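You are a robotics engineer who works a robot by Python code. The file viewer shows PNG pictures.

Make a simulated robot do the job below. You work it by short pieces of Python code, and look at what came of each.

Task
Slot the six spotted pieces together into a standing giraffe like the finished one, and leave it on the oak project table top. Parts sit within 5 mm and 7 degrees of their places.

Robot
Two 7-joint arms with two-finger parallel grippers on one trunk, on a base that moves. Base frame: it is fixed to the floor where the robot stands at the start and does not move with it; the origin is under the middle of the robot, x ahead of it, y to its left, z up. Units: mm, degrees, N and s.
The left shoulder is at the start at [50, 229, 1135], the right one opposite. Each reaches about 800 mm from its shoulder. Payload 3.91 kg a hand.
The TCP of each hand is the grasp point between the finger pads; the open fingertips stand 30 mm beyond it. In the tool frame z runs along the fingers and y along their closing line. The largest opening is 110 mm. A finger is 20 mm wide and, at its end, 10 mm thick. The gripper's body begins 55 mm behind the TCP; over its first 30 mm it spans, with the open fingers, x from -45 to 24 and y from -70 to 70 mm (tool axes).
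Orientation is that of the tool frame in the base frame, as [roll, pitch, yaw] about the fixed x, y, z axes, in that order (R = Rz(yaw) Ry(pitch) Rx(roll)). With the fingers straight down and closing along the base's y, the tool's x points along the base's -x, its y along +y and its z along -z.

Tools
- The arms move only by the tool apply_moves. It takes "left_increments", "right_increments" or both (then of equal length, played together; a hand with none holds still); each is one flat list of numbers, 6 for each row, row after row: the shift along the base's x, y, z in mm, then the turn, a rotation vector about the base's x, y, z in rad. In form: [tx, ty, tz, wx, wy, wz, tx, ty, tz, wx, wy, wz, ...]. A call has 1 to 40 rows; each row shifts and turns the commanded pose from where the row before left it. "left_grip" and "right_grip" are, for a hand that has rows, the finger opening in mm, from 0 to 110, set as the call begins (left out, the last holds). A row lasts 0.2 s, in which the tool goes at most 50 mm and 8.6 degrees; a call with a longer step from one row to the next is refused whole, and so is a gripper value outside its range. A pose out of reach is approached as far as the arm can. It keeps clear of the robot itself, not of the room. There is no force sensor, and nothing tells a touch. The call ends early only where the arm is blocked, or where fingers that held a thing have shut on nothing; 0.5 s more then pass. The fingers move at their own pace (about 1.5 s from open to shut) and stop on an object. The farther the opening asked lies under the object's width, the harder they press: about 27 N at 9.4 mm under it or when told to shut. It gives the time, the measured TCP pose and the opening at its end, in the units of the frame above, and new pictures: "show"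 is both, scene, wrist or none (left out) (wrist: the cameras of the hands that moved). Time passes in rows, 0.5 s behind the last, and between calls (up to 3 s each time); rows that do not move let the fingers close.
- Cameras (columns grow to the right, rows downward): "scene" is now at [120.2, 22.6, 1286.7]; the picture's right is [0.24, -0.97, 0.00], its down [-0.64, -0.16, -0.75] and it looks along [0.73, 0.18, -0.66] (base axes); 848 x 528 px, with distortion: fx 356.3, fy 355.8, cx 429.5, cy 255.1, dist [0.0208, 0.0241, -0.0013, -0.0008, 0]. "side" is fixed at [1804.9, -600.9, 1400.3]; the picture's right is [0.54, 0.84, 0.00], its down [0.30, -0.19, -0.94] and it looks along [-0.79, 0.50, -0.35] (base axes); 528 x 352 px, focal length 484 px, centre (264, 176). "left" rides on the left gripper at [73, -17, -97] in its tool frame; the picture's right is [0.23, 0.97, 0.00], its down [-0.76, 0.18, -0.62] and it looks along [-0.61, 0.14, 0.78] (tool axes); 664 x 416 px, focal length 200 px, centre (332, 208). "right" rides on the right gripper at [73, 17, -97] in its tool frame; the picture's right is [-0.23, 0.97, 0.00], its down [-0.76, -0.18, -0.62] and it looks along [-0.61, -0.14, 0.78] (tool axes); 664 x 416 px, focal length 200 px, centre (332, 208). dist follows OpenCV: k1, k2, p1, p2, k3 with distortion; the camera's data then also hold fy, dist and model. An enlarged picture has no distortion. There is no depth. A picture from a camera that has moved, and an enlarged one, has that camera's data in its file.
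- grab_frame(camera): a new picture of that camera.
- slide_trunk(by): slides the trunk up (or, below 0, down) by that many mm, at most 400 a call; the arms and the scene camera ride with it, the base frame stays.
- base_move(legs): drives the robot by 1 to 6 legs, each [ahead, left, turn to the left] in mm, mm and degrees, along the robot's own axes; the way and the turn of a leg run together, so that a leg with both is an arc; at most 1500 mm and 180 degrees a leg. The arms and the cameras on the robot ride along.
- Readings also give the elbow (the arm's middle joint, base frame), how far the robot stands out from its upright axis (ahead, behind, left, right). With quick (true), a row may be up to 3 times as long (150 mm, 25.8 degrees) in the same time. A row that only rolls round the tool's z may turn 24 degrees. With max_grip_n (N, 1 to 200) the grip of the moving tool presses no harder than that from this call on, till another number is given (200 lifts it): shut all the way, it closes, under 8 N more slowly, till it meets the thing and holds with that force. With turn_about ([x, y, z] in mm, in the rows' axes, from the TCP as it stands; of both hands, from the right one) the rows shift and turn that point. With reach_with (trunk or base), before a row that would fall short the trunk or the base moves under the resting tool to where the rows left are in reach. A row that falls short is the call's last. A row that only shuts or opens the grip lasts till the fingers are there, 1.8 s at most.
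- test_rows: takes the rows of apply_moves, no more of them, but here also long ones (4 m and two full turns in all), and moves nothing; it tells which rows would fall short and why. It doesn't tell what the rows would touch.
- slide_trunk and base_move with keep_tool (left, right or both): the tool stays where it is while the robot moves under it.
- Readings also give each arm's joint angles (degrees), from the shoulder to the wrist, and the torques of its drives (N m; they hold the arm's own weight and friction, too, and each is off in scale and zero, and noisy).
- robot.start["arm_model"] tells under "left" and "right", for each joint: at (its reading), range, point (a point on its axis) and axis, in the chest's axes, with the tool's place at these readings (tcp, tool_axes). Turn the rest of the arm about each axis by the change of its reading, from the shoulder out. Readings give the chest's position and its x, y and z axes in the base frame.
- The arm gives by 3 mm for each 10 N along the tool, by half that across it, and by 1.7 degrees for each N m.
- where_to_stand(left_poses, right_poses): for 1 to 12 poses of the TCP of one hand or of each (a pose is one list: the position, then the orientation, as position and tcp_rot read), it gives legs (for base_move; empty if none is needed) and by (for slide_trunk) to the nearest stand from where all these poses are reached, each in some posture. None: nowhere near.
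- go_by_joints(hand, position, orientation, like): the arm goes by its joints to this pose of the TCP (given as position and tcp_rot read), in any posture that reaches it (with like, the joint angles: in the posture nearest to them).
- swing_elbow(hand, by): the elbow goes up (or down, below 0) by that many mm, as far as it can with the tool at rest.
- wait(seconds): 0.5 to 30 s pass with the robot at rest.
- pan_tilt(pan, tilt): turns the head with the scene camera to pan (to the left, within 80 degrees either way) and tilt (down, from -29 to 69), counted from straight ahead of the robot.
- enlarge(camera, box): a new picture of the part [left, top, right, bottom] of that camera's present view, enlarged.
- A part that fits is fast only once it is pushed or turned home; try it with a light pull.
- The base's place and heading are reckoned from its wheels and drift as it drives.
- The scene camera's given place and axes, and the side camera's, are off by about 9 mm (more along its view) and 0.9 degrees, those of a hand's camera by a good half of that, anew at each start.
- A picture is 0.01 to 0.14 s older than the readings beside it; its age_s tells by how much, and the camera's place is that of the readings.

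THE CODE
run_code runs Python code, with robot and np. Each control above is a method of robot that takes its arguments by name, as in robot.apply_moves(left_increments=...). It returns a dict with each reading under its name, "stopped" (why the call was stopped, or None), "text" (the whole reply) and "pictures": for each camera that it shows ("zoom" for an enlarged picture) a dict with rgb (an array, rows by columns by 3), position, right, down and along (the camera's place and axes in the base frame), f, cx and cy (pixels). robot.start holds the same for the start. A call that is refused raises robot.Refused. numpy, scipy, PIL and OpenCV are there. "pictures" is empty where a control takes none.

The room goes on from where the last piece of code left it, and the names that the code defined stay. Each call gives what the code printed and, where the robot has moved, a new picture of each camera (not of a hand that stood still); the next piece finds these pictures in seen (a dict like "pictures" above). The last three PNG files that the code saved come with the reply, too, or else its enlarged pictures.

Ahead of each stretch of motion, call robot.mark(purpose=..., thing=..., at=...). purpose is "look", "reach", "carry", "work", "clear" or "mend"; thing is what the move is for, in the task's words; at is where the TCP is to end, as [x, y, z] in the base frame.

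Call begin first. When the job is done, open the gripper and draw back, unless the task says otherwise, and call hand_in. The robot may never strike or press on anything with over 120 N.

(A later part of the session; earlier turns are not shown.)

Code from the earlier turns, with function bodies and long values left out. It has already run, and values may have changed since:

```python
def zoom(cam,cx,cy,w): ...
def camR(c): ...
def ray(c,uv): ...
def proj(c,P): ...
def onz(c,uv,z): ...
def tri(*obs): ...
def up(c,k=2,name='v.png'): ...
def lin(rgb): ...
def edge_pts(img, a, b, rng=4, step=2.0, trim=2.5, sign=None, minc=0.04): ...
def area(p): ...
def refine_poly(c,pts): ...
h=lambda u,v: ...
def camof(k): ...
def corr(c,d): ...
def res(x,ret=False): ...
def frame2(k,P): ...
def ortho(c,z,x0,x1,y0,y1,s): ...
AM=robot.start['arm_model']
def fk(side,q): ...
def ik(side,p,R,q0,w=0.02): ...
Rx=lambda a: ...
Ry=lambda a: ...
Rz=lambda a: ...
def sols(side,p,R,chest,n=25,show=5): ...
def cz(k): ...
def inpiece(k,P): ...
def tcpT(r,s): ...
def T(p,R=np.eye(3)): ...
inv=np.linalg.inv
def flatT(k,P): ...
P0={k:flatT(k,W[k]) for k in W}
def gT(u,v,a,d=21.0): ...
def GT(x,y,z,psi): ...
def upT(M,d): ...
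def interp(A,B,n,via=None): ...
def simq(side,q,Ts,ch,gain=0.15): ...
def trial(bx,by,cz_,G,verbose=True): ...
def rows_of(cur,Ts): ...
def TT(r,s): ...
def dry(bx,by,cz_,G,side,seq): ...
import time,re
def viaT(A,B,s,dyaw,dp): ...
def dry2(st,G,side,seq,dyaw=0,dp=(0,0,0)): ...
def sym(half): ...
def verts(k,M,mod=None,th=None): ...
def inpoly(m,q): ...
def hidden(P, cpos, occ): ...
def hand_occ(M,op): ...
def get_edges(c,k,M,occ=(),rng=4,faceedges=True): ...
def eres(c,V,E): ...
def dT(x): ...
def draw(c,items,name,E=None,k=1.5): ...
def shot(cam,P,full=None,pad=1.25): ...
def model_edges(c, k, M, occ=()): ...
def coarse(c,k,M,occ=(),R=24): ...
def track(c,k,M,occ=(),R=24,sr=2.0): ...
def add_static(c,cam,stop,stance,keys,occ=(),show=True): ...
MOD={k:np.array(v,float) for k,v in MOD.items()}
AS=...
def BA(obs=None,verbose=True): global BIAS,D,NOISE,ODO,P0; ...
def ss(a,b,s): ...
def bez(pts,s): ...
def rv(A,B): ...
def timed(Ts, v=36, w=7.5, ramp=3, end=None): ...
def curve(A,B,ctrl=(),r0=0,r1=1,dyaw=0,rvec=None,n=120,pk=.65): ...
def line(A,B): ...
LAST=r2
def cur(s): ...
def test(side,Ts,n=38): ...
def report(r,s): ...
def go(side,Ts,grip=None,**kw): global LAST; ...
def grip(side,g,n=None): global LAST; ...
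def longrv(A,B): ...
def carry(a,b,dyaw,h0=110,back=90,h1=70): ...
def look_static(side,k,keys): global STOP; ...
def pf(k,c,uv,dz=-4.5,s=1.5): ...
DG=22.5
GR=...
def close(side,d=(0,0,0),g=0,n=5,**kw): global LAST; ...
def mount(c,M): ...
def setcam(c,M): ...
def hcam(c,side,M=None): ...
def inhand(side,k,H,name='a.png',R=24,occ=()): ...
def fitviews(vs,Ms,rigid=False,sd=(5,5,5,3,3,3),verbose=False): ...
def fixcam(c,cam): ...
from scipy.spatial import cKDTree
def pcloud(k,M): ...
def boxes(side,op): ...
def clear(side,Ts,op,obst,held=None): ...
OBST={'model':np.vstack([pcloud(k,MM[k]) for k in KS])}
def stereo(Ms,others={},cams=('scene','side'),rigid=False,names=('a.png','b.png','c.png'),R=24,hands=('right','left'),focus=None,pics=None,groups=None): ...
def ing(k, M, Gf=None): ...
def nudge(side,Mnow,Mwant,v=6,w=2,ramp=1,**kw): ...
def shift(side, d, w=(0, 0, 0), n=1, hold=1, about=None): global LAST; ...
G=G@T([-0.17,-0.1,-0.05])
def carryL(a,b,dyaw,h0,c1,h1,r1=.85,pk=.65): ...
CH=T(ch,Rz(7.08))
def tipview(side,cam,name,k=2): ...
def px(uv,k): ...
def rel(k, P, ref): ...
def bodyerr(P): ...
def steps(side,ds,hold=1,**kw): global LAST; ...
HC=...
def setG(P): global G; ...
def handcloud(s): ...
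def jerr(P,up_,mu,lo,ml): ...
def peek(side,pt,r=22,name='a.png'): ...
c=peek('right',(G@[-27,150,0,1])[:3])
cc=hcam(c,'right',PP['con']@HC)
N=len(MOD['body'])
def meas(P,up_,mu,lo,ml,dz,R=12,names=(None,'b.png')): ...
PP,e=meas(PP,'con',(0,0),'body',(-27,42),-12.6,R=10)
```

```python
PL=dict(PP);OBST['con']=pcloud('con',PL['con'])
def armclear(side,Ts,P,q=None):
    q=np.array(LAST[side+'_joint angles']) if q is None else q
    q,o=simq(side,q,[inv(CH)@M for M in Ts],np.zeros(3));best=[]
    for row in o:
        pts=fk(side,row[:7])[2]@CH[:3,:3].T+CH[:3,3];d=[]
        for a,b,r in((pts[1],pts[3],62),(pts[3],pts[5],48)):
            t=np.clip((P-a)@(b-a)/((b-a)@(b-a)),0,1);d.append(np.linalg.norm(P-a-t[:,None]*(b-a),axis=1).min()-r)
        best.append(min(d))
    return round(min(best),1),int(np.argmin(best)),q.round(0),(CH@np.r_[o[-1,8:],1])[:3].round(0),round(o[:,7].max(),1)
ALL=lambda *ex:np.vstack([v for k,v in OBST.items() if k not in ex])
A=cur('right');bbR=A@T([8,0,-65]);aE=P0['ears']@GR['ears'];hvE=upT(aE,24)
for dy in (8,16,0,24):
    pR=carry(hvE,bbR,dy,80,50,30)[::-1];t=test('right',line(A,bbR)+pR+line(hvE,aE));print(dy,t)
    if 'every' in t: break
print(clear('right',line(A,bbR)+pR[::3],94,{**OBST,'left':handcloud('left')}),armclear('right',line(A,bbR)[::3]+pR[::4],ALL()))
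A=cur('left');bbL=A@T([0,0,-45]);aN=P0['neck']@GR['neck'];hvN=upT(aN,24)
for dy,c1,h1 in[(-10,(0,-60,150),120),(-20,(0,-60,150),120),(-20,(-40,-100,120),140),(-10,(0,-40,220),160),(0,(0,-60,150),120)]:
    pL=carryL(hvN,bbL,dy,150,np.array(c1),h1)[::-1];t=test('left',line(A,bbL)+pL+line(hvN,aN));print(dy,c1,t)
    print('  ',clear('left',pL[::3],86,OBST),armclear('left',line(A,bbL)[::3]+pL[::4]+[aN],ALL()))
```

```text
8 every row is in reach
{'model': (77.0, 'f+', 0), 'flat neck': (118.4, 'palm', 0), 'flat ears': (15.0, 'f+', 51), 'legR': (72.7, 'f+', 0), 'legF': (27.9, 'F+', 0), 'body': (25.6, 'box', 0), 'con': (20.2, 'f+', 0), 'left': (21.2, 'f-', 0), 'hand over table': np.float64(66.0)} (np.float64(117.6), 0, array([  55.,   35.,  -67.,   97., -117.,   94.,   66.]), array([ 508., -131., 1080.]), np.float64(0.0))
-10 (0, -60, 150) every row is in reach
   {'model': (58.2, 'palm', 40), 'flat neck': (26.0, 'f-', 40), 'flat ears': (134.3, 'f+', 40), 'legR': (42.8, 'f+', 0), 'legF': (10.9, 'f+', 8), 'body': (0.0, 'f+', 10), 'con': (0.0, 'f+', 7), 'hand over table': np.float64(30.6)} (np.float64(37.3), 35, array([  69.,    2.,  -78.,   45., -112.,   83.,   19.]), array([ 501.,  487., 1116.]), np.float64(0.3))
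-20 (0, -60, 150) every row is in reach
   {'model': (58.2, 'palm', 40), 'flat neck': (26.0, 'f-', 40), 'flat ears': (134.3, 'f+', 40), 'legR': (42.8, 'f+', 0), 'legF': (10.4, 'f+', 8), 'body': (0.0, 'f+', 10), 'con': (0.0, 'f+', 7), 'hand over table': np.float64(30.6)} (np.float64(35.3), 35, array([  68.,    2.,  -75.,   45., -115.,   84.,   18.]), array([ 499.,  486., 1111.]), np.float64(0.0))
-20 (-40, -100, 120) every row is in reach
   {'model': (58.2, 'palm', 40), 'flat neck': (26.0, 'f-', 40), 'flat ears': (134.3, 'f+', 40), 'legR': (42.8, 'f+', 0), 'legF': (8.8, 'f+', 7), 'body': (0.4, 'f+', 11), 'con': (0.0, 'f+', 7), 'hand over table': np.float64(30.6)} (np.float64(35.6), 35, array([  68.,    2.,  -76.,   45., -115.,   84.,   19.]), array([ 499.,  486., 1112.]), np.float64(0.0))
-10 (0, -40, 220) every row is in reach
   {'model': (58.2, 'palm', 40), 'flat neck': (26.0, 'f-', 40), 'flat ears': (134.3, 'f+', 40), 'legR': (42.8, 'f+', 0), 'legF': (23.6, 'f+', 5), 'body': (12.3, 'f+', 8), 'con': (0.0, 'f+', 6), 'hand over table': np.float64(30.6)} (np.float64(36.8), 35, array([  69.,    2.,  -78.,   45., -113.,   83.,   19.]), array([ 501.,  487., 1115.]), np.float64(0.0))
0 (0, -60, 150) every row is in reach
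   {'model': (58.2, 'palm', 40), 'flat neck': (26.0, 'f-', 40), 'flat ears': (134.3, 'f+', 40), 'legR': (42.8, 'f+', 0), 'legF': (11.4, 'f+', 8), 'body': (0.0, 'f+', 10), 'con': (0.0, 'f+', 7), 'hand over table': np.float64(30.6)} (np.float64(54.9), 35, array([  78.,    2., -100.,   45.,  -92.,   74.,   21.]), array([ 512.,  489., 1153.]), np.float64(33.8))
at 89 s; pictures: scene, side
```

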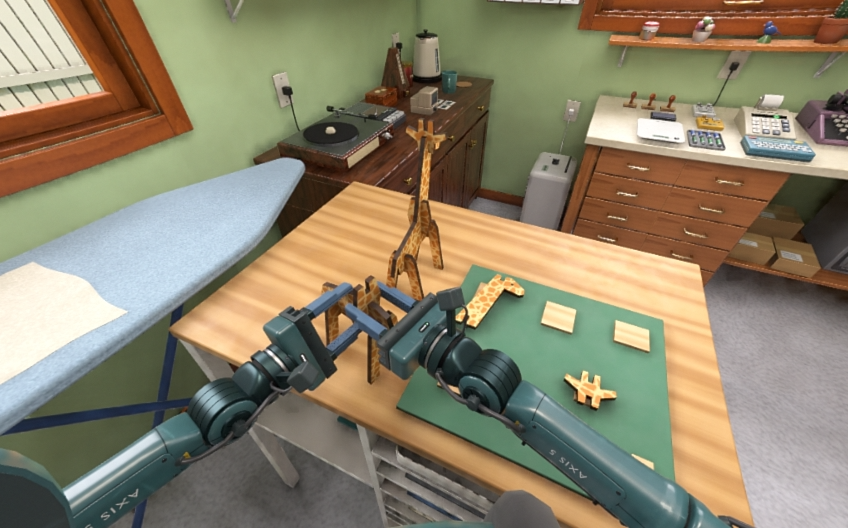

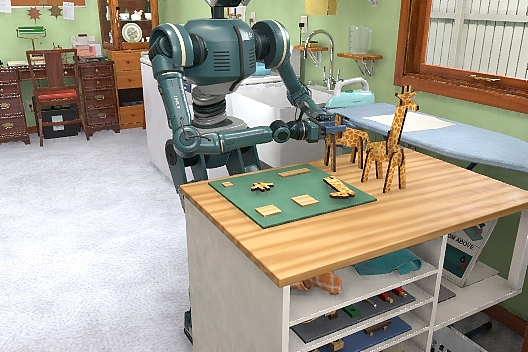

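```python
A=cur('right')
robot.mark(purpose='clear',thing='spotted collar piece',at=bbR[:3,3].round(1).tolist())
grip('right',94)
go('right',line(A,bbR),v=20,ramp=1)
robot.mark(purpose='reach',thing='spotted ears piece',at=aE[:3,3].round(1).tolist())
go('right',pR,v=36,w=7.5)
PL=stereo(PL,names=('a.png',None),R=8);bodyerr(PL);jerr(PL,'con',(0,0),'body',(-27,42))
for k in PL: OBST[k]=pcloud(k,PL[k])
A=cur('left');bbL=A@T([0,0,-50]);RH=handcloud('right')
for dy,h1,h2,h3 in[(-12,170,200,200),(-12,220,200,220),(-20,220,200,220),(-12,260,230,200)]:
    pL=curve(hvN,bbL,[hvN[:3,3]+[0,0,h3],bbL[:3,3]+[0,-70,h2],bbL[:3,3]+[-10,0,h1]],.08,.85,dy)[::-1];t=test('left',line(A,bbL)+pL+line(hvN,aN));print(dy,h1,t)
    print('  ',clear('left',pL[::3],86,{**OBST,'right':RH}),armclear('left',line(A,bbL)[::3]+pL[::4]+[aN],ALL()))
```

```text
right t 90.3 [598.8, 450.7, 983.2] [0.1, -89.5, -107.2] open 94.4 
  q [31.7, 10.4, -65.3, 92.1, -137.0, 6.0, -9.9] tau [10.18, -2.8, 4.07, 4.9, 0.1, -1.02, -0.12] elbow [437.9, -13.0, 968.0] chest [189.6, 225.5, 1225.1]  
right t 91.7 [579.1, 389.0, 992.0] [-5.1, -89.6, -101.9] open 94.4 
  q [26.6, 21.0, -62.5, 105.1, -136.0, 7.9, -10.4] tau [9.08, -1.03, 3.72, 4.5, 0.13, -1.12, -0.12] elbow [418.2, -71.8, 964.6] chest [189.6, 225.5, 1225.1]  
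right t 96.0 [664.8, 121.5, 902.2] [179.8, 0.2, -4.0] open 94.4 
  q [48.8, 32.5, -57.8, 96.4, -123.2, 99.7, 62.2] tau [12.07, 2.43, 5.42, 2.97, -0.05, -0.18, -0.12] elbow [495.4, -119.2, 1052.6] chest [189.6, 225.5, 1225.2]  
rms [('scene', 'body', 0.29), ('scene', 'legF', 0.13), ('scene', 'legR', 0.15), ('scene', 'con', 0.14), ('side', 'body', 0.32), ('side', 'legF', 0.18), ('side', 'legR', 0.17), ('side', 'con', 0.34)] sd [0.05 0.04 0.04 0.06 0.07 0.04 0.05 0.03 0.09 0.03 0.04 0.06 0.08 0.05 0.13 0.08 0.09 0.1  0.04 0.03 0.07 0.08 0.07 0.09]
mouth to mouth: front [  0.04 -39.93   0.27] rear [ -0.02 -36.21   0.44] body rot [-0.29  0.01  0.08]
   legF [-0.25 -0.32  0.74] [-0.02  0.07 -0.21]
   legR [ 0.18 -0.18  0.8 ] [-0.1  -0.   -0.05]
mouth to mouth [  0.05 -35.98   0.18] con rot [-0.28  0.11 -0.11] body [ 0.21 -0.24  0.87] [-0.29  0.01  0.08]
-12 170 left hand would fall short: row 13, 14, 15, 16, 17, 18 (row 13: joint 4 at its end (1 is at the shoulder); short by 13.0 mm and 4.0 degrees; another posture of the arm reaches the last pose; with reach_with the robot looks for a place from which the rows are in reach)
   {'model': (58.2, 'palm', 40), 'flat neck': (26.0, 'f-', 40), 'flat ears': (134.3, 'f+', 40), 'legR': (43.3, 'f+', 0), 'legF': (30.7, 'f+', 0), 'body': (37.3, 'f+', 7), 'con': (16.4, 'f+', 12), 'right': (77.6, 'palm', 40), 'hand over table': np.float64(30.6)} (np.float64(38.5), 35, array([  69.,    2.,  -79.,   45., -111.,   82.,   19.]), array([ 502.,  488., 1118.]), np.float64(13.1))
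-12 220 left hand would fall short: row 11, 12, 13, 14, 15, 16, 17, 18, 19, 22, 23, 24, 25, 26, 27, 28, 29, 30, 31, 32, 33, 34, 35, 36, 37, 38 (row 11: joint 4 at its end (1 is at the shoulder); short by 7.0 mm and 1.0 degrees; another posture of the arm reaches the last pose; with reach_with the robot looks for a place from which the rows are in reach)
   {'model': (58.2, 'palm', 40), 'flat neck': (26.0, 'f-', 40), 'flat ears': (134.3, 'f+', 40), 'legR': (43.3, 'f+', 0), 'legF': (30.7, 'f+', 0), 'body': (39.3, 'f+', 5), 'con': (20.0, 'f+', 5), 'right': (77.6, 'palm', 40), 'hand over table': np.float64(30.6)} (np.float64(39.8), 35, array([  70.,    2.,  -81.,   45., -110.,   82.,   19.]), array([ 503.,  489., 1121.]), np.float64(18.4))
-20 220 left hand would fall short: row 13, 15, 16 (row 13: joint 4 at its end (1 is at the shoulder); short by 13.0 mm and 4.0 degrees; another posture of the arm reaches the last pose; with reach_with the robot looks for a place from which the rows are in reach)
   {'model': (58.2, 'palm', 40), 'flat neck': (26.0, 'f-', 40), 'flat ears': (134.3, 'f+', 40), 'legR': (43.3, 'f+', 0), 'legF': (30.7, 'f+', 0), 'body': (39.3, 'f+', 5), 'con': (20.0, 'f+', 5), 'right': (77.6, 'palm', 40), 'hand over table': np.float64(30.6)} (np.float64(38.7), 35, array([  69.,    2.,  -80.,   45., -111.,   82.,   19.]), array([ 502.,  488., 1118.]), np.float64(5.2))
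-12 260 left hand would fall short: row 10, 11, 12, 13, 14, 15, 16, 17, 18, 19, 21, 24, 25, 26, 27, 28, 29, 30, 31, 32, 33, 34 (row 10: joint 4 at its end (1 is at the shoulder); short by 8.0 mm and 1.0 degrees; another posture of the arm reaches the last pose; with reach_with the robot looks for a place from which the rows are in reach)
   {'model': (58.2, 'palm', 40), 'flat neck': (26.0, 'f-', 40), 'flat ears': (134.3, 'f+', 40), 'legR': (43.3, 'f+', 0), 'legF': (30.7, 'f+', 0), 'body': (39.9, 'f+', 1), 'con': (20.9, 'f+', 4), 'right': (77.6, 'palm', 40), 'hand over table': np.float64(30.6)} (np.float64(40.6), 35, array([  71.,    3.,  -82.,   45., -109.,   81.,   20.]), array([ 503.,  489., 1123.]), np.float64(23.6))
at 96 s; pictures: scene, right, side, a.png
```

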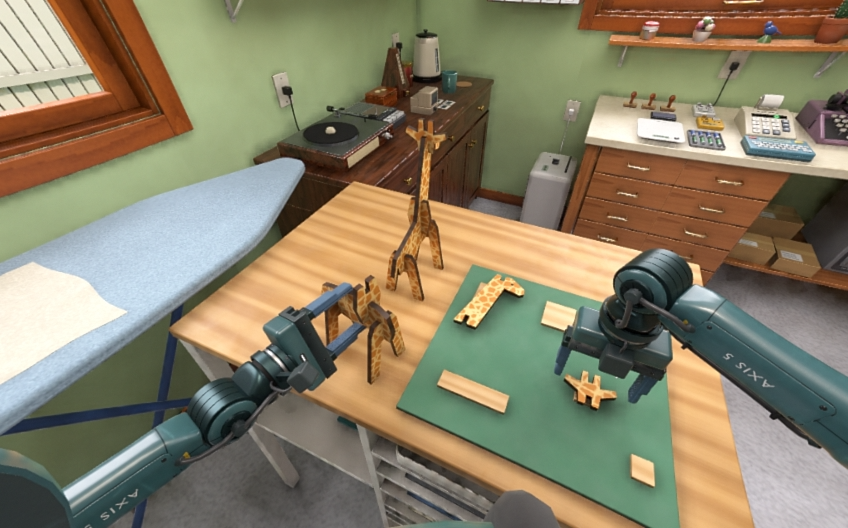

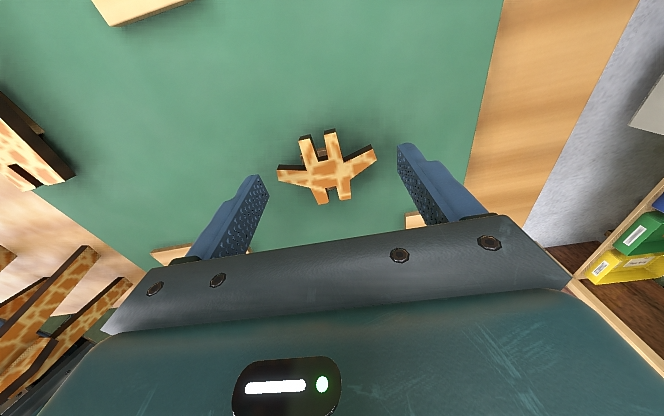

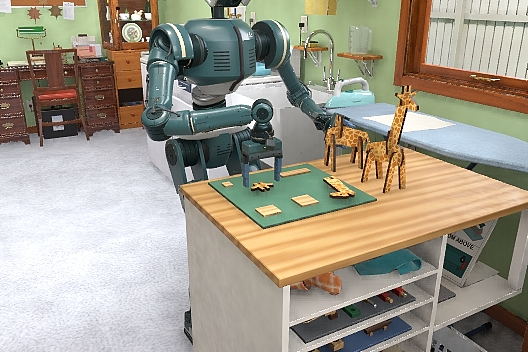

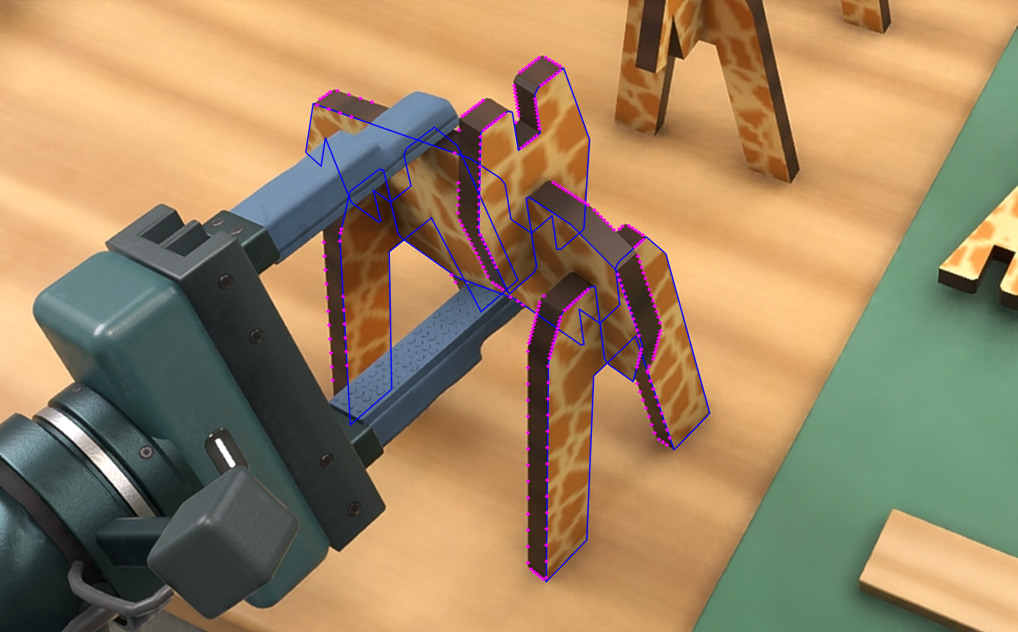

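```python
def thin(P,s=7):
    _,i=np.unique(np.round(P/s).astype(int),axis=0,return_index=True);return P[i]
def score(side,p,P,op,kd=None,q=None,skip=(0,0)):
    Ts=p[::5];q=np.array(LAST[side+'_joint angles']) if q is None else q
    c=clear(side,Ts[skip[0]:len(Ts)-skip[1]],op,{'a':P},kd)['a'][0]
    if c<15: return c-20,None
    q1,o=simq(side,q,[inv(CH)@M for M in Ts],np.zeros(3));rg=np.array(AM[side]['range'])
    m=np.minimum(o[:,:7]-rg[:,0],rg[:,1]-o[:,:7]).min();jump=np.abs(np.diff(o[:,:7],axis=0)).max();ac=[]
    for row in o:
        pts=fk(side,row[:7])[2]@CH[:3,:3].T+CH[:3,3]
        for a,b,r in((pts[1],pts[3],62),(pts[3],pts[5],48)):
            t=np.clip((P-a)@(b-a)/((b-a)@(b-a)),0,1);ac.append(np.linalg.norm(P-a-t[:,None]*(b-a),axis=1).min()-r)
    L=sum(np.linalg.norm(a[:3,3]-b[:3,3]) for a,b in zip(Ts,Ts[1:]))
    return min(c,32)+min(min(ac),40)*.5+min(m,12)*2-o[:,7].max()*3-max(0,jump-20)*.5-L*.03,(c,round(min(ac)),round(m,1),round(jump),round(L),q1.round(0))
A=cur('left');bbL=A@T([0,0,-55]);Pn=thin(np.vstack([ALL('flat neck','flat ears'),RH]),8);Pn=Pn[Pn[:,1]>170]
mk=lambda x:curve(hvN,bbL,[hvN[:3,3]+[0,0,x[0]],bbL[:3,3]+x[1:4],bbL[:3,3]+x[4:7]],.06,x[7],x[8],pk=x[9])[::-1]
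def search(mk,x0,sg,lo,hi,sc,n=110,seed=0):
    rs=np.random.RandomState(seed);x0=np.array(x0,float);best=[(*sc(mk(x0)),x0)];t0=time.time()
    for i in range(n):
        x=np.clip(best[rs.randint(min(3,len(best)))][2]+rs.randn(len(x0))*sg*(1-.6*i/n),lo,hi);best.append((*sc(mk(x)),x));best.sort(key=lambda b:-b[0])
        if time.time()-t0>70: break
    return best
bs=search(mk,[200,60,-40,220,0,0,200,.85,-28,.65],np.array([30,40,40,30,20,30,30,.05,8,.06]),[100,-100,-250,50,-60,-150,30,.6,-50,.4],[300,200,100,320,60,80,300,1,0,.8],lambda p:score('left',p,Pn,70,skip=(1,0)),200)
for s,inf,x in bs[:4]: print(round(s,1),inf,x.round(1),test('left',line(A,bbL)+mk(x)+line(hvN,aN)))
```

```text
60.5 (32.6, 41, np.float64(14.7), 11, 515, array([  66.,    2.,  -67.,   49., -122.,   90.,   18.])) [146.4 165.9  98.7 205.  -23.5  42.6 130.6   0.8 -33.7   0.5] every row is in reach
60.5 (33.8, 43, np.float64(13.5), 11, 515, array([  67.,    3.,  -69.,   49., -120.,   89.,   19.])) [147.2 160.2  95.9 235.4 -21.2  37.  105.6   0.8 -25.8   0.6] every row is in reach
60.5 (33.8, 42, np.float64(13.8), 11, 517, array([  66.,    2.,  -67.,   49., -122.,   90.,   18.])) [153.5 164.  100.  217.9 -32.8  29.5 121.    0.8 -34.3   0.5] every row is in reach
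60.4 (34.6, 44, np.float64(13.6), 13, 518, array([  68.,    3.,  -70.,   49., -119.,   88.,   19.])) [147.2 149.2  93.5 240.8 -19.5  38.3 108.8   0.8 -26.7   0.6] every row is in reach
at 96 s; pictures: scene, side
```

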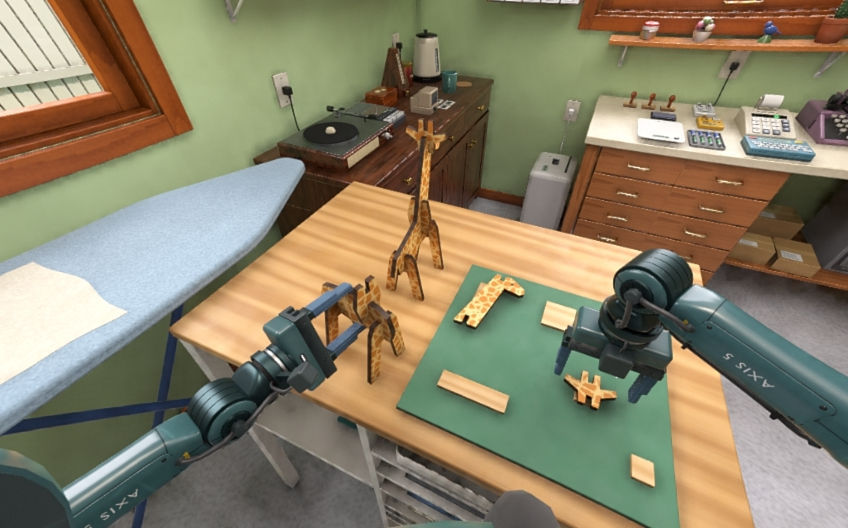

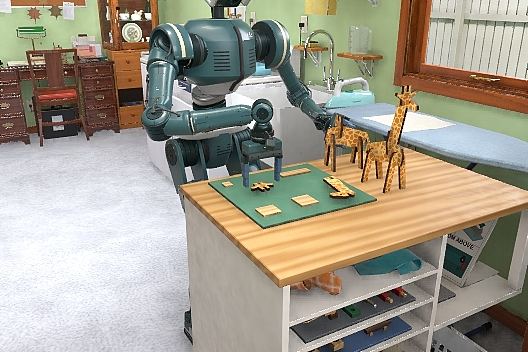

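```python
GR['neck']=gT(6.7,3,77.7,DG);aN=P0['neck']@GR['neck'];hvN=upT(aN,25)
pL=mk(bs[3][2]);print(score('left',pL,Pn,70,skip=(1,0)));t=test('left',line(A,bbL)+pL+line(hvN,aN));print(t)
if 'every' in t:
    robot.mark(purpose='clear',thing='spotted body piece',at=bbL[:3,3].round(1).tolist())
    grip('left',84)
    go('left',line(A,bbL),v=16,ramp=1)
    robot.mark(purpose='reach',thing='spotted neck piece',at=aN[:3,3].round(1).tolist())
    go('left',pL,grip=62,v=30,w=6.5)
    H=inhand('left','neck',inv(P0['neck'])@cur('left'),'a.png');print((inv(P0['neck'])@cur('left'))[:3,3])
    cN=shot('left',(P0['neck']@np.array([[-35,-25,0,1],[50,-25,0,1],[-35,50,0,1],[50,50,0,1]]).T).T[:,:3]);ccN=hcam(cN,'left',P0['neck']@H);draw(ccN,[('neck',P0['neck'])],'b.png')
```

```text
(np.float64(59.15376627132454), (33.4, 37, np.float64(12.4), 13, 507, array([  66.,    7.,  -71.,   57., -119.,   90.,   23.])))
every row is in reach
left t 96.8 [593.9, 511.0, 946.5] [-89.6, -20.4, -107.5] open 84.3 
  q [-19.1, 41.2, -12.4, 115.2, -138.9, -6.6, -78.0] tau [3.48, 4.43, 3.76, 7.78, 0.13, -0.89, 0.01] elbow [125.2, 651.9, 995.7] chest [189.8, 225.7, 1225.2]  
left t 98.2 [544.1, 525.4, 946.1] [-89.5, -20.4, -107.6] open 84.3 
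  q [-31.9, 46.1, -7.1, 119.7, -138.2, -13.9, -77.5] tau [1.86, 5.24, 3.54, 7.13, 0.13, -1.12, 0.04] elbow [86.2, 666.1, 1031.4] chest [189.7, 225.6, 1225.2]  
left t 104.1 [738.4, 334.6, 903.8] [179.9, 0.3, -16.5] open 62.2 
  q [62.1, 4.4, -61.3, 56.1, -127.2, 94.0, 19.7] tau [17.49, -0.32, 4.3, 4.29, 0.16, -0.02, -0.04] elbow [486.1, 498.8, 1087.6] chest [189.7, 225.7, 1225.2]  
in hand neck 79 0.20 [ 7.4   4.65 45.77] rot vs plan [-0.68 -0.38 -0.3 ]
[ 7.95  4.53 46.11]
at 104 s; pictures: scene, left, side, a.png, b.png
```

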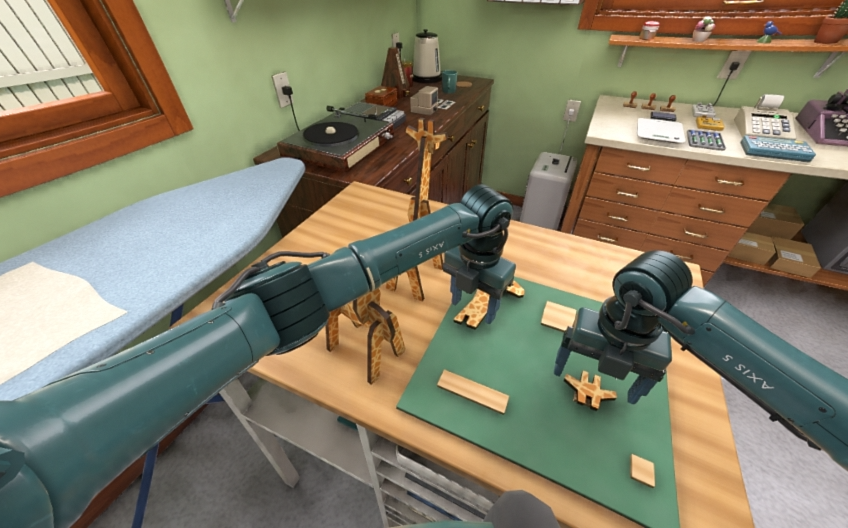

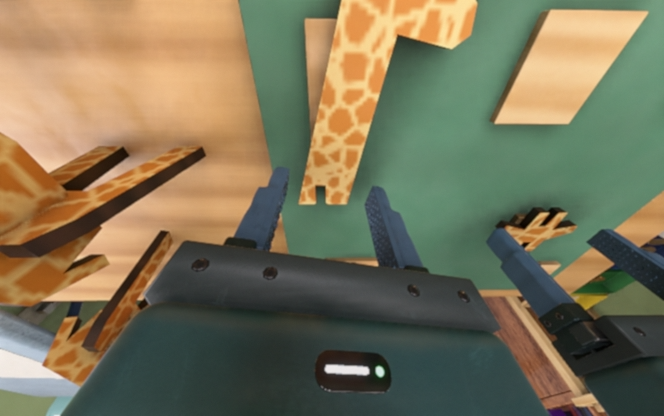

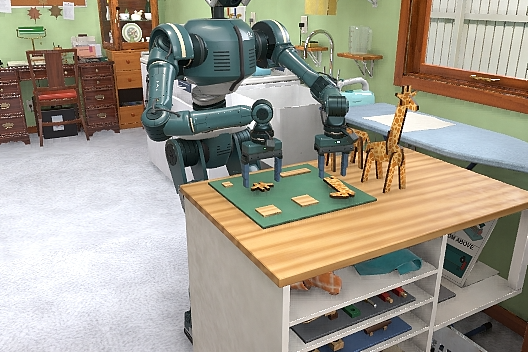

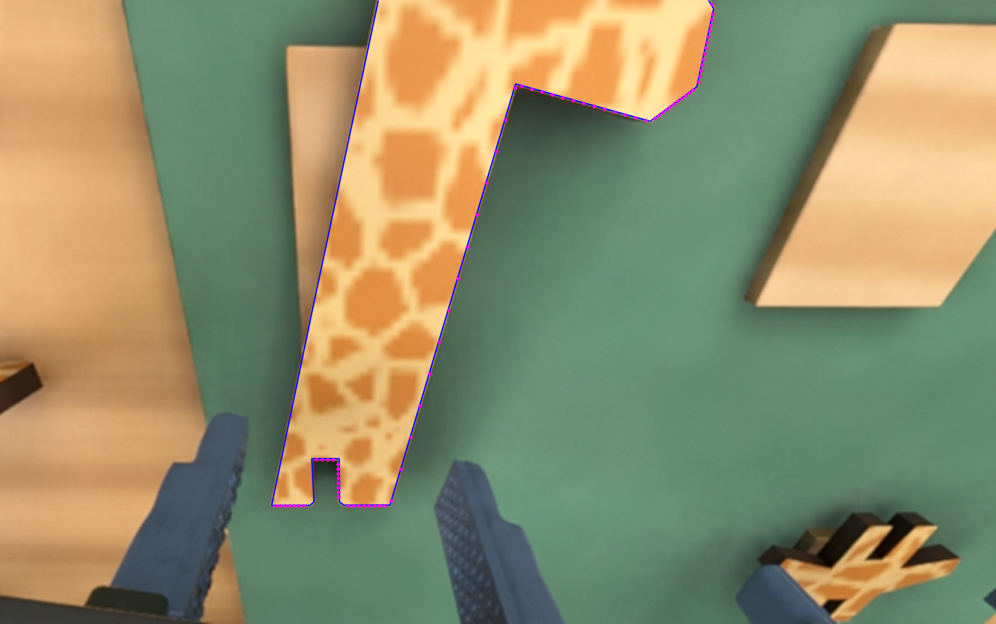

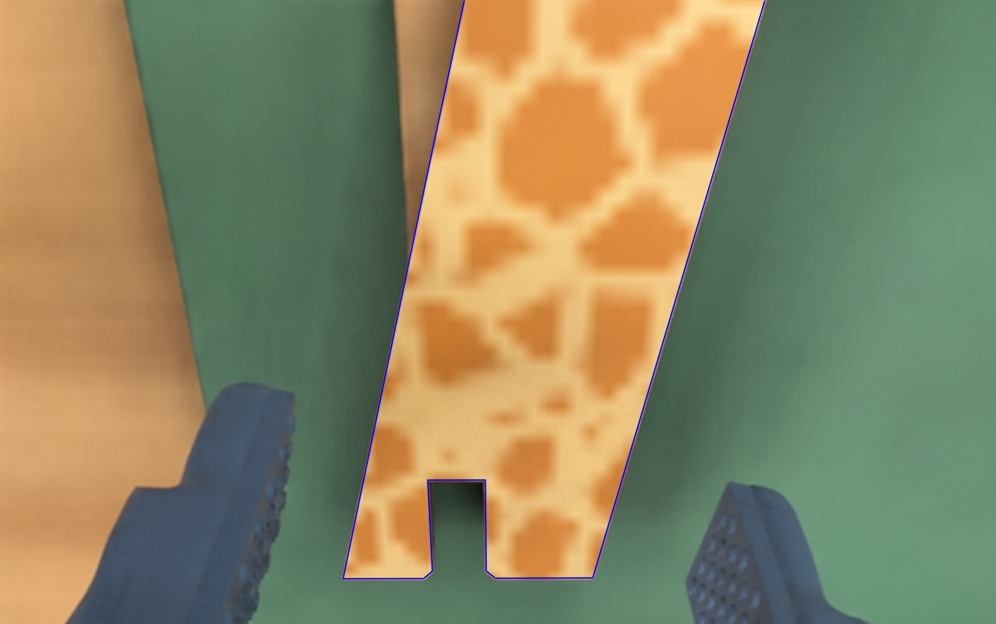

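```python
A=cur('left');a=A@inv(H)@GR['neck'];a=T(a[:3,3],interp(A,a,2)[0][:3,:3])
ac=armclear('left',interp(A,a,4),ALL());print(ac)
if ac[0]>20:
    go('left',curve(A,upT(a,0.3),[a[:3,3]+[0,0,12]]),v=12,ramp=1)
    H=inhand('left','neck',GR['neck'],'a.png')
    if np.linalg.norm(H[:2,3]-GR['neck'][:2,3])<3.5 and 20<H[2,3]<25:
        A=cur('left');close('left',0.8*((A@inv(H)@GR['neck'])[:3,3]-A[:3,3]))
        HN=inhand('left','neck',GR['neck'],'a.png')
```

```text
(np.float64(22.0), 3, array([  64.,    6.,  -70.,   54., -121.,   88.,   21.]), array([ 489.,  504., 1094.]), np.float64(0.0))
left t 105.1 [736.1, 335.3, 882.8] [-179.8, 0.0, -16.5] open 62.2 
  q [60.5, 4.2, -62.5, 54.8, -128.2, 91.1, 19.3] tau [16.45, 0.65, 4.22, 5.37, 0.04, -0.03, 0.06] elbow [479.3, 497.4, 1078.9] chest [189.7, 225.6, 1225.2]  
in hand neck 76 0.16 [ 7.    3.22 23.3 ] rot vs plan [-0.28 -0.08 -0.39]
left t 106.8 [736.0, 337.1, 881.2] [-179.8, -0.1, -16.5] open 39.4 
  q [60.3, 4.4, -62.5, 55.0, -128.2, 91.0, 19.3] tau [16.97, -0.21, 4.35, 4.88, 0.17, -0.04, 0.06] elbow [483.4, 496.5, 1080.1] chest [189.7, 225.7, 1225.2]  
in hand neck 75 0.18 [ 6.76  2.43 22.31] rot vs plan [-0.15 -0.15  0.26]
at 107 s; pictures: scene, left, side, a.png
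```

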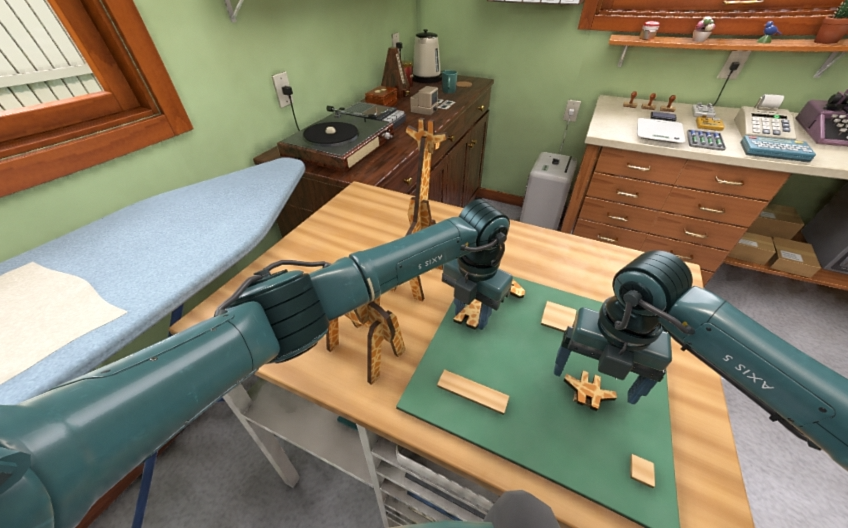

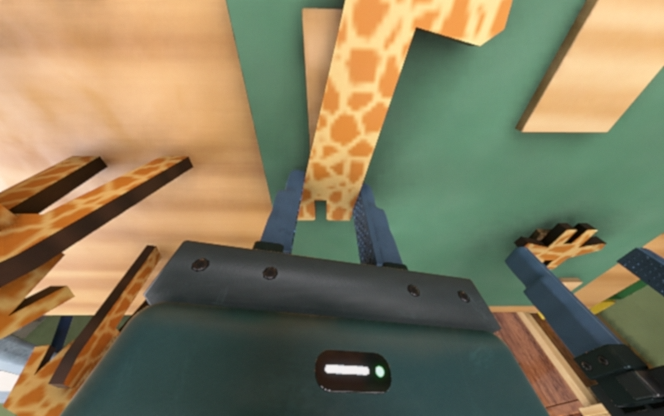

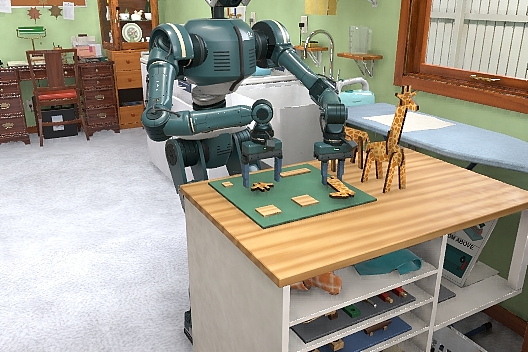

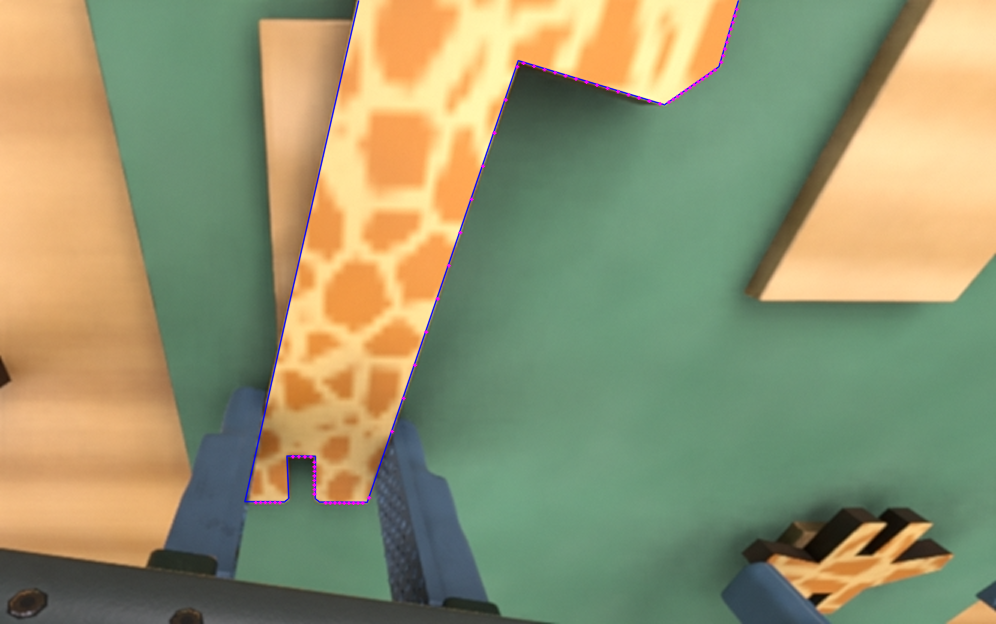

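```python
del OBST['flat neck']
A=cur('left');b=T(G[:3,:3]@[1.0,0,2.0])@upT(G@AS['neck']@HN,52);kd=cKDTree(pcloud('neck',inv(HN)))
mk2=lambda x:curve(A,b,[A[:3,3]+[0,0,x[0]],b[:3,3]+x[1:4],b[:3,3]+x[4:7]],.08,x[7],x[8],pk=x[9])
bs=search(mk2,[200,100,-40,90,20,0,60,.85,-28,.65],np.array([30,30,30,25,15,15,20,.05,8,.06]),[130,-100,-250,0,-40,-60,30,.6,-50,.4],[300,200,100,200,70,60,150,.97,0,.8],lambda p:score('left',p[10:],Pn,40,kd,skip=(0,3)),150)
for s,inf,x in bs[:4]: print(round(s,1),inf,x.round(1),test('left',mk2(x)+line(b,upT(b,-56))+line(upT(b,-52),upT(b,-52)@T([0,0,-60]))))
p=mk2(bs[0][2]);print(clear('left',p[::3],40,{**OBST,'right':RH},kd));print([clear('left',[M],40,{'F':Pn},kd)['F'][:2] for M in p[::8]])
```

```text
57.2 (33.9, 50, np.float64(6.9), 17, 287, array([ -18.,   29.,   -1.,  137., -148.,   23.,  -15.])) [233.3  57.3 -25.6   0.   41.   13.2  57.8   1.  -45.6   0.4] every row is in reach
57.1 (34.3, 49, np.float64(6.9), 17, 290, array([ -18.,   29.,   -1.,  137., -147.,   23.,  -15.])) [223.6  68.7 -25.2   0.   41.6  20.   58.5   0.9 -44.3   0.4] every row is in reach
57.0 (35.3, 48, np.float64(6.9), 16, 294, array([ -18.,   29.,   -1.,  137., -148.,   23.,  -15.])) [220.5  82.9 -32.4   0.5  37.5  21.2  60.9   0.9 -41.8   0.4] every row is in reach
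56.9 (33.7, 44, np.float64(6.9), 17, 296, array([ -18.,   30.,   -2.,  137., -150.,   22.,  -12.])) [189.3  64.9  -7.8   0.   56.9  36.   58.9   1.  -41.2   0.4] every row is in reach
{'model': (49.8, 'palm', 0), 'flat ears': (136.0, 'palm', 0), 'legR': (103.7, 'held', 40), 'legF': (74.3, 'held', 40), 'body': (52.2, 'held', 40), 'con': (14.3, 'held', 40), 'right': (71.9, 'held', 11), 'hand over table': np.float64(42.8), 'piece over table': [15, 93, 141, 171, 190, 201, 209, 215, 217, 213, 198]}
[(50.5, 'palm'), (73.8, 'palm'), (83.5, 'palm'), (86.9, 'held'), (71.7, 'held'), (73.7, 'box'), (67.4, 'box'), (63.8, 'held'), (53.7, 'held'), (46.6, 'held'), (42.1, 'held'), (39.8, 'held'), (37.8, 'held'), (34.5, 'held'), (28.3, 'held'), (15.9, 'held')]
at 107 s; pictures: scene, side
```

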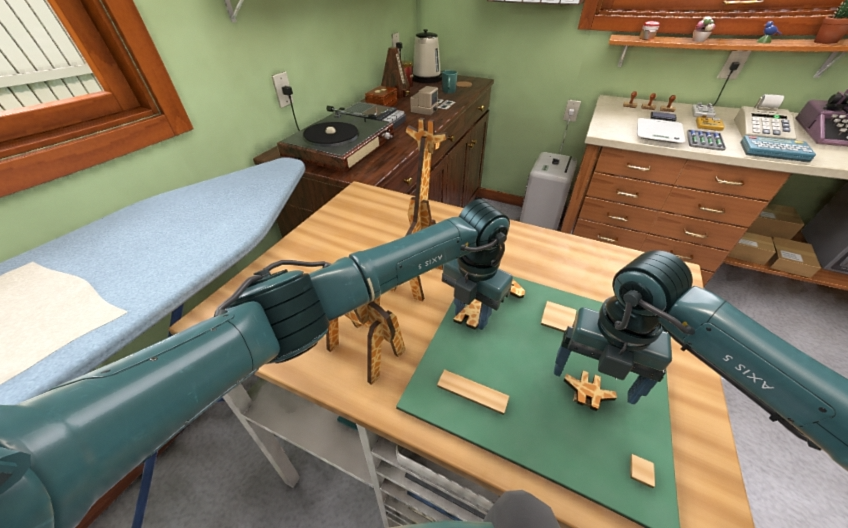

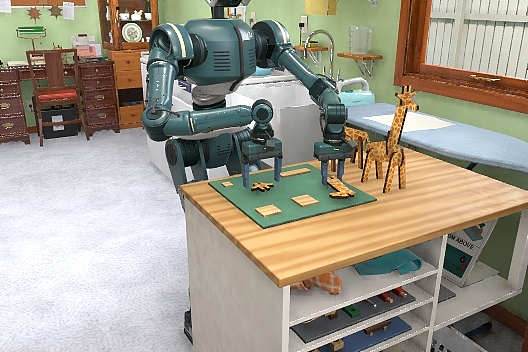

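```python
for x in([220,70,-25,10,38,15,62,.88,-26,.5],[220,75,-25,5,38,18,60,.9,-34,.45],bs[2][2]):
    p=mk2(np.array(x));s,inf=score('left',p[10:],Pn,40,kd,skip=(0,3));t=test('left',p+line(b,upT(b,-56)));print(s,inf,t)
    if s>50 and 'every' in t: break
robot.mark(purpose='carry',thing='spotted neck piece',at=(G@AS['neck']@HN)[:3,3].round(1).tolist())
go('left',p,v=26,w=5.5,end=4)
PP=stereo({**PL,'neck':upT(G@AS['neck'],52)},R=24);bodyerr(PP);jerr(PP,'con',(0,0),'body',(-27,42));e=jerr(PP,'neck',(0,-20),'con',(0,74))
```

```text
50.84613842702991 (38.1, 48, np.float64(3.8), 14, 294, array([ -18.,   28.,   -1.,  137., -146.,   24.,  -18.])) every row is in reach
left t 112.7 [582.2, 469.5, 1057.4] [-90.8, -78.0, -106.8] open 39.4 
  q [-18.5, 29.2, -1.8, 136.9, -148.8, 22.4, -13.7] tau [3.07, 3.66, 2.36, 7.48, 0.21, -1.13, -0.06] elbow [125.1, 599.5, 961.7] chest [189.8, 225.7, 1225.4]  
rms [('scene', 'body', 0.2), ('scene', 'legF', 0.18), ('scene', 'con', 0.08), ('scene', 'neck', 0.24), ('side', 'body', 0.1), ('side', 'legF', 0.18), ('side', 'legR', 0.43), ('side', 'con', 0.14), ('side', 'neck', 0.38)] sd [0.16 0.11 0.14 0.27 0.27 0.1  0.12 0.07 0.25 0.09 0.11 0.13 3.44 3.4  2.33 2.02 2.01 0.46 0.29 0.15 0.85 0.47 0.5  0.64 0.1  0.07 0.12 0.05 0.09 0.11]
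mouth to mouth: front [  0.15 -39.35   0.24] rear [ -0.38 -36.45   1.73] body rot [ 0.25  0.19 -0.  ]
   legF [-0.21 -0.86  0.76] [-0.11  0.02 -0.12]
   legR [0.47 0.25 0.42] [-0.58 -0.4  -0.05]
mouth to mouth [ -0.1  -36.88  -0.36] con rot [-0.14 -0.01 -0.29] body [ 0.19 -0.21  0.86] [ 0.25  0.19 -0.  ]
mouth to mouth [ 0.19 11.45 -0.21] neck rot [-0.36 -0.65  0.26] con [ 0.1  -1.08  0.78] [-0.14 -0.01 -0.29]
at 113 s; pictures: scene, left, side, a.png, b.png
```

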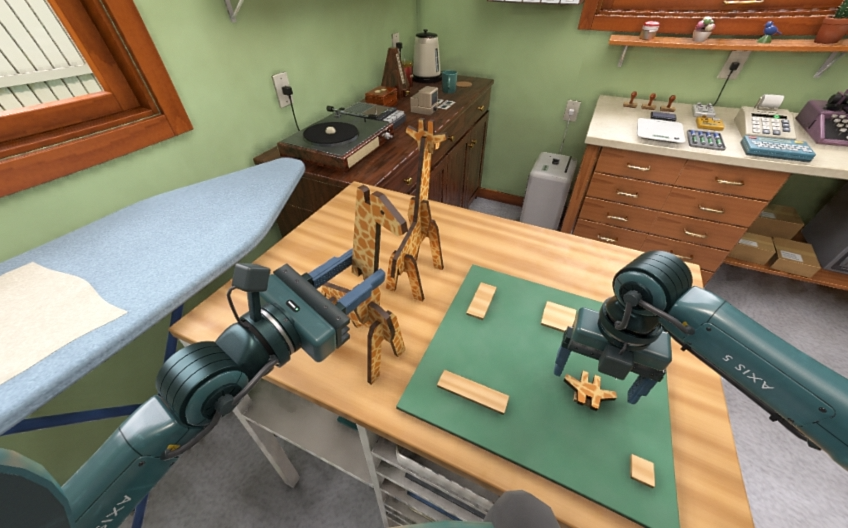

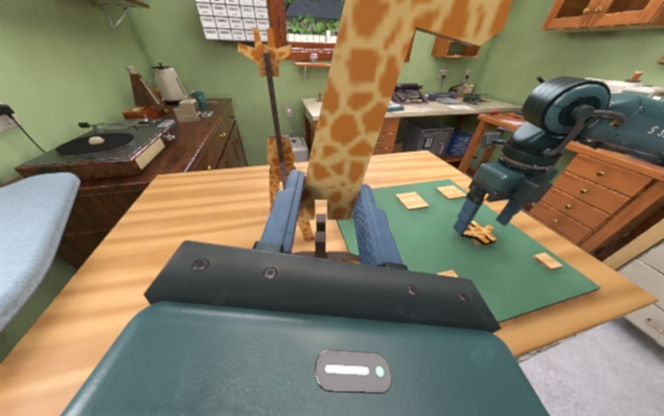

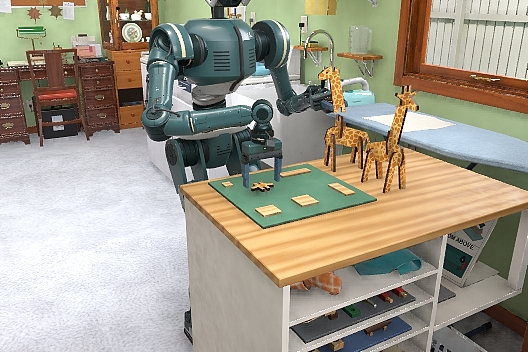

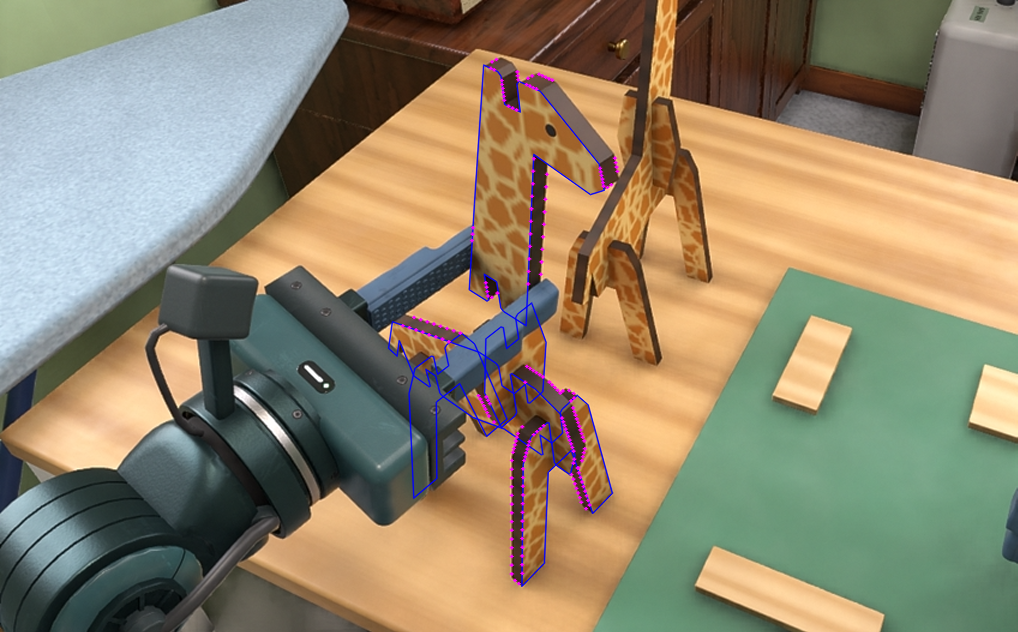

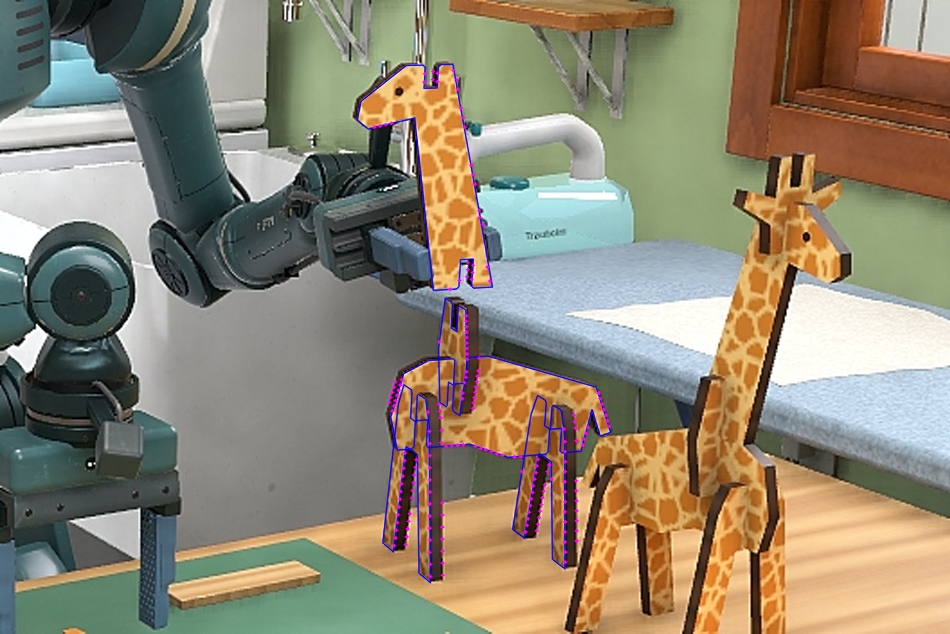

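```python
def meas2(PP,dz,R=12,names=(None,'b.png')):
    nk={'neck':upT(PP['neck'],dz)}
    lo=stereo(PL,nk,rigid=True,R=6,names=(None,None));nk=stereo(nk,lo,R=R,names=names);P={**lo,**nk}
    return P,jerr(P,'neck',(0,-20),'con',(0,74))
PP,e=meas2(PP,0,6)
w_=ing('neck',PP['neck'])[1]
if abs(e[0])<3 and abs(e[2])<3 and 8<e[1]<16:
    shift('left',(-e[0]*.7,3.5-e[1],-e[2]*.7),-w_*.6,n=3,hold=1,about=(PP['neck']@[0,-20,0,1])[:3])
    PP,e=meas2(PP,3.5-e[1])
c=peek('left',(G@[-27,190,0,1])[:3]);cc=hcam(c,'left',PP['neck']@HN);N=len(MOD['con'])
print('con',((proj(cc,verts('con',PP['con'])[[3,3+N,8,8+N,9,9+N]])+.5)*2-.5).round(0).tolist(),'neck',((proj(cc,verts('neck',PP['neck'])[[0,18,17,14]])+.5)*2-.5).round(0).tolist())
```

```text
rms [('scene', 'body', 0.38), ('scene', 'legF', 0.2), ('scene', 'con', 0.1), ('side', 'body', 0.31), ('side', 'legF', 0.21), ('side', 'legR', 0.17), ('side', 'con', 0.18)] sd [0.02 0.02 0.03 0.02 0.02 0.03]
rms [('scene', 'neck', 0.64), ('side', 'neck', 0.46)] sd [0.03 0.02 0.03 0.02 0.03 0.04]
mouth to mouth [ 0.24 10.83 -0.44] neck rot [-0.29 -0.61  0.22] con [ 0.17 -0.32  1.  ] [-0.19  0.17 -0.12]
left t 113.7 [581.3, 470.0, 1051.1] [-90.7, -78.0, -106.4] open 39.4 
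  q [-19.1, 26.0, -1.0, 136.1, -144.6, 22.8, -20.4] tau [3.41, 2.5, 2.43, 8.5, 0.22, -0.98, 0.03] elbow [122.8, 583.0, 952.8] chest [189.8, 225.6, 1225.1]  
rms [('scene', 'body', 0.39), ('scene', 'legF', 0.2), ('scene', 'legR', 0.31), ('scene', 'con', 0.17), ('side', 'body', 0.35), ('side', 'legF', 0.23), ('side', 'legR', 0.18), ('side', 'con', 0.19)] sd [0.02 0.02 0.03 0.02 0.02 0.03]
rms [('scene', 'neck', 0.64), ('side', 'neck', 0.51)] sd [0.03 0.02 0.03 0.02 0.03 0.04]
mouth to mouth [-0.29  4.21 -0.83] neck rot [-0.27 -0.22  0.25] con [ 0.18 -0.41  1.01] [-0.19  0.16 -0.12]
con [[723.0, 549.0], [621.0, 548.0], [723.0, 456.0], [627.0, 456.0], [722.0, 384.0], [631.0, 384.0]] neck [[440.0, 493.0], [609.0, 310.0], [722.0, 311.0], [929.0, 495.0]]
at 114 s; pictures: scene, left, side, b.png, a.png
```

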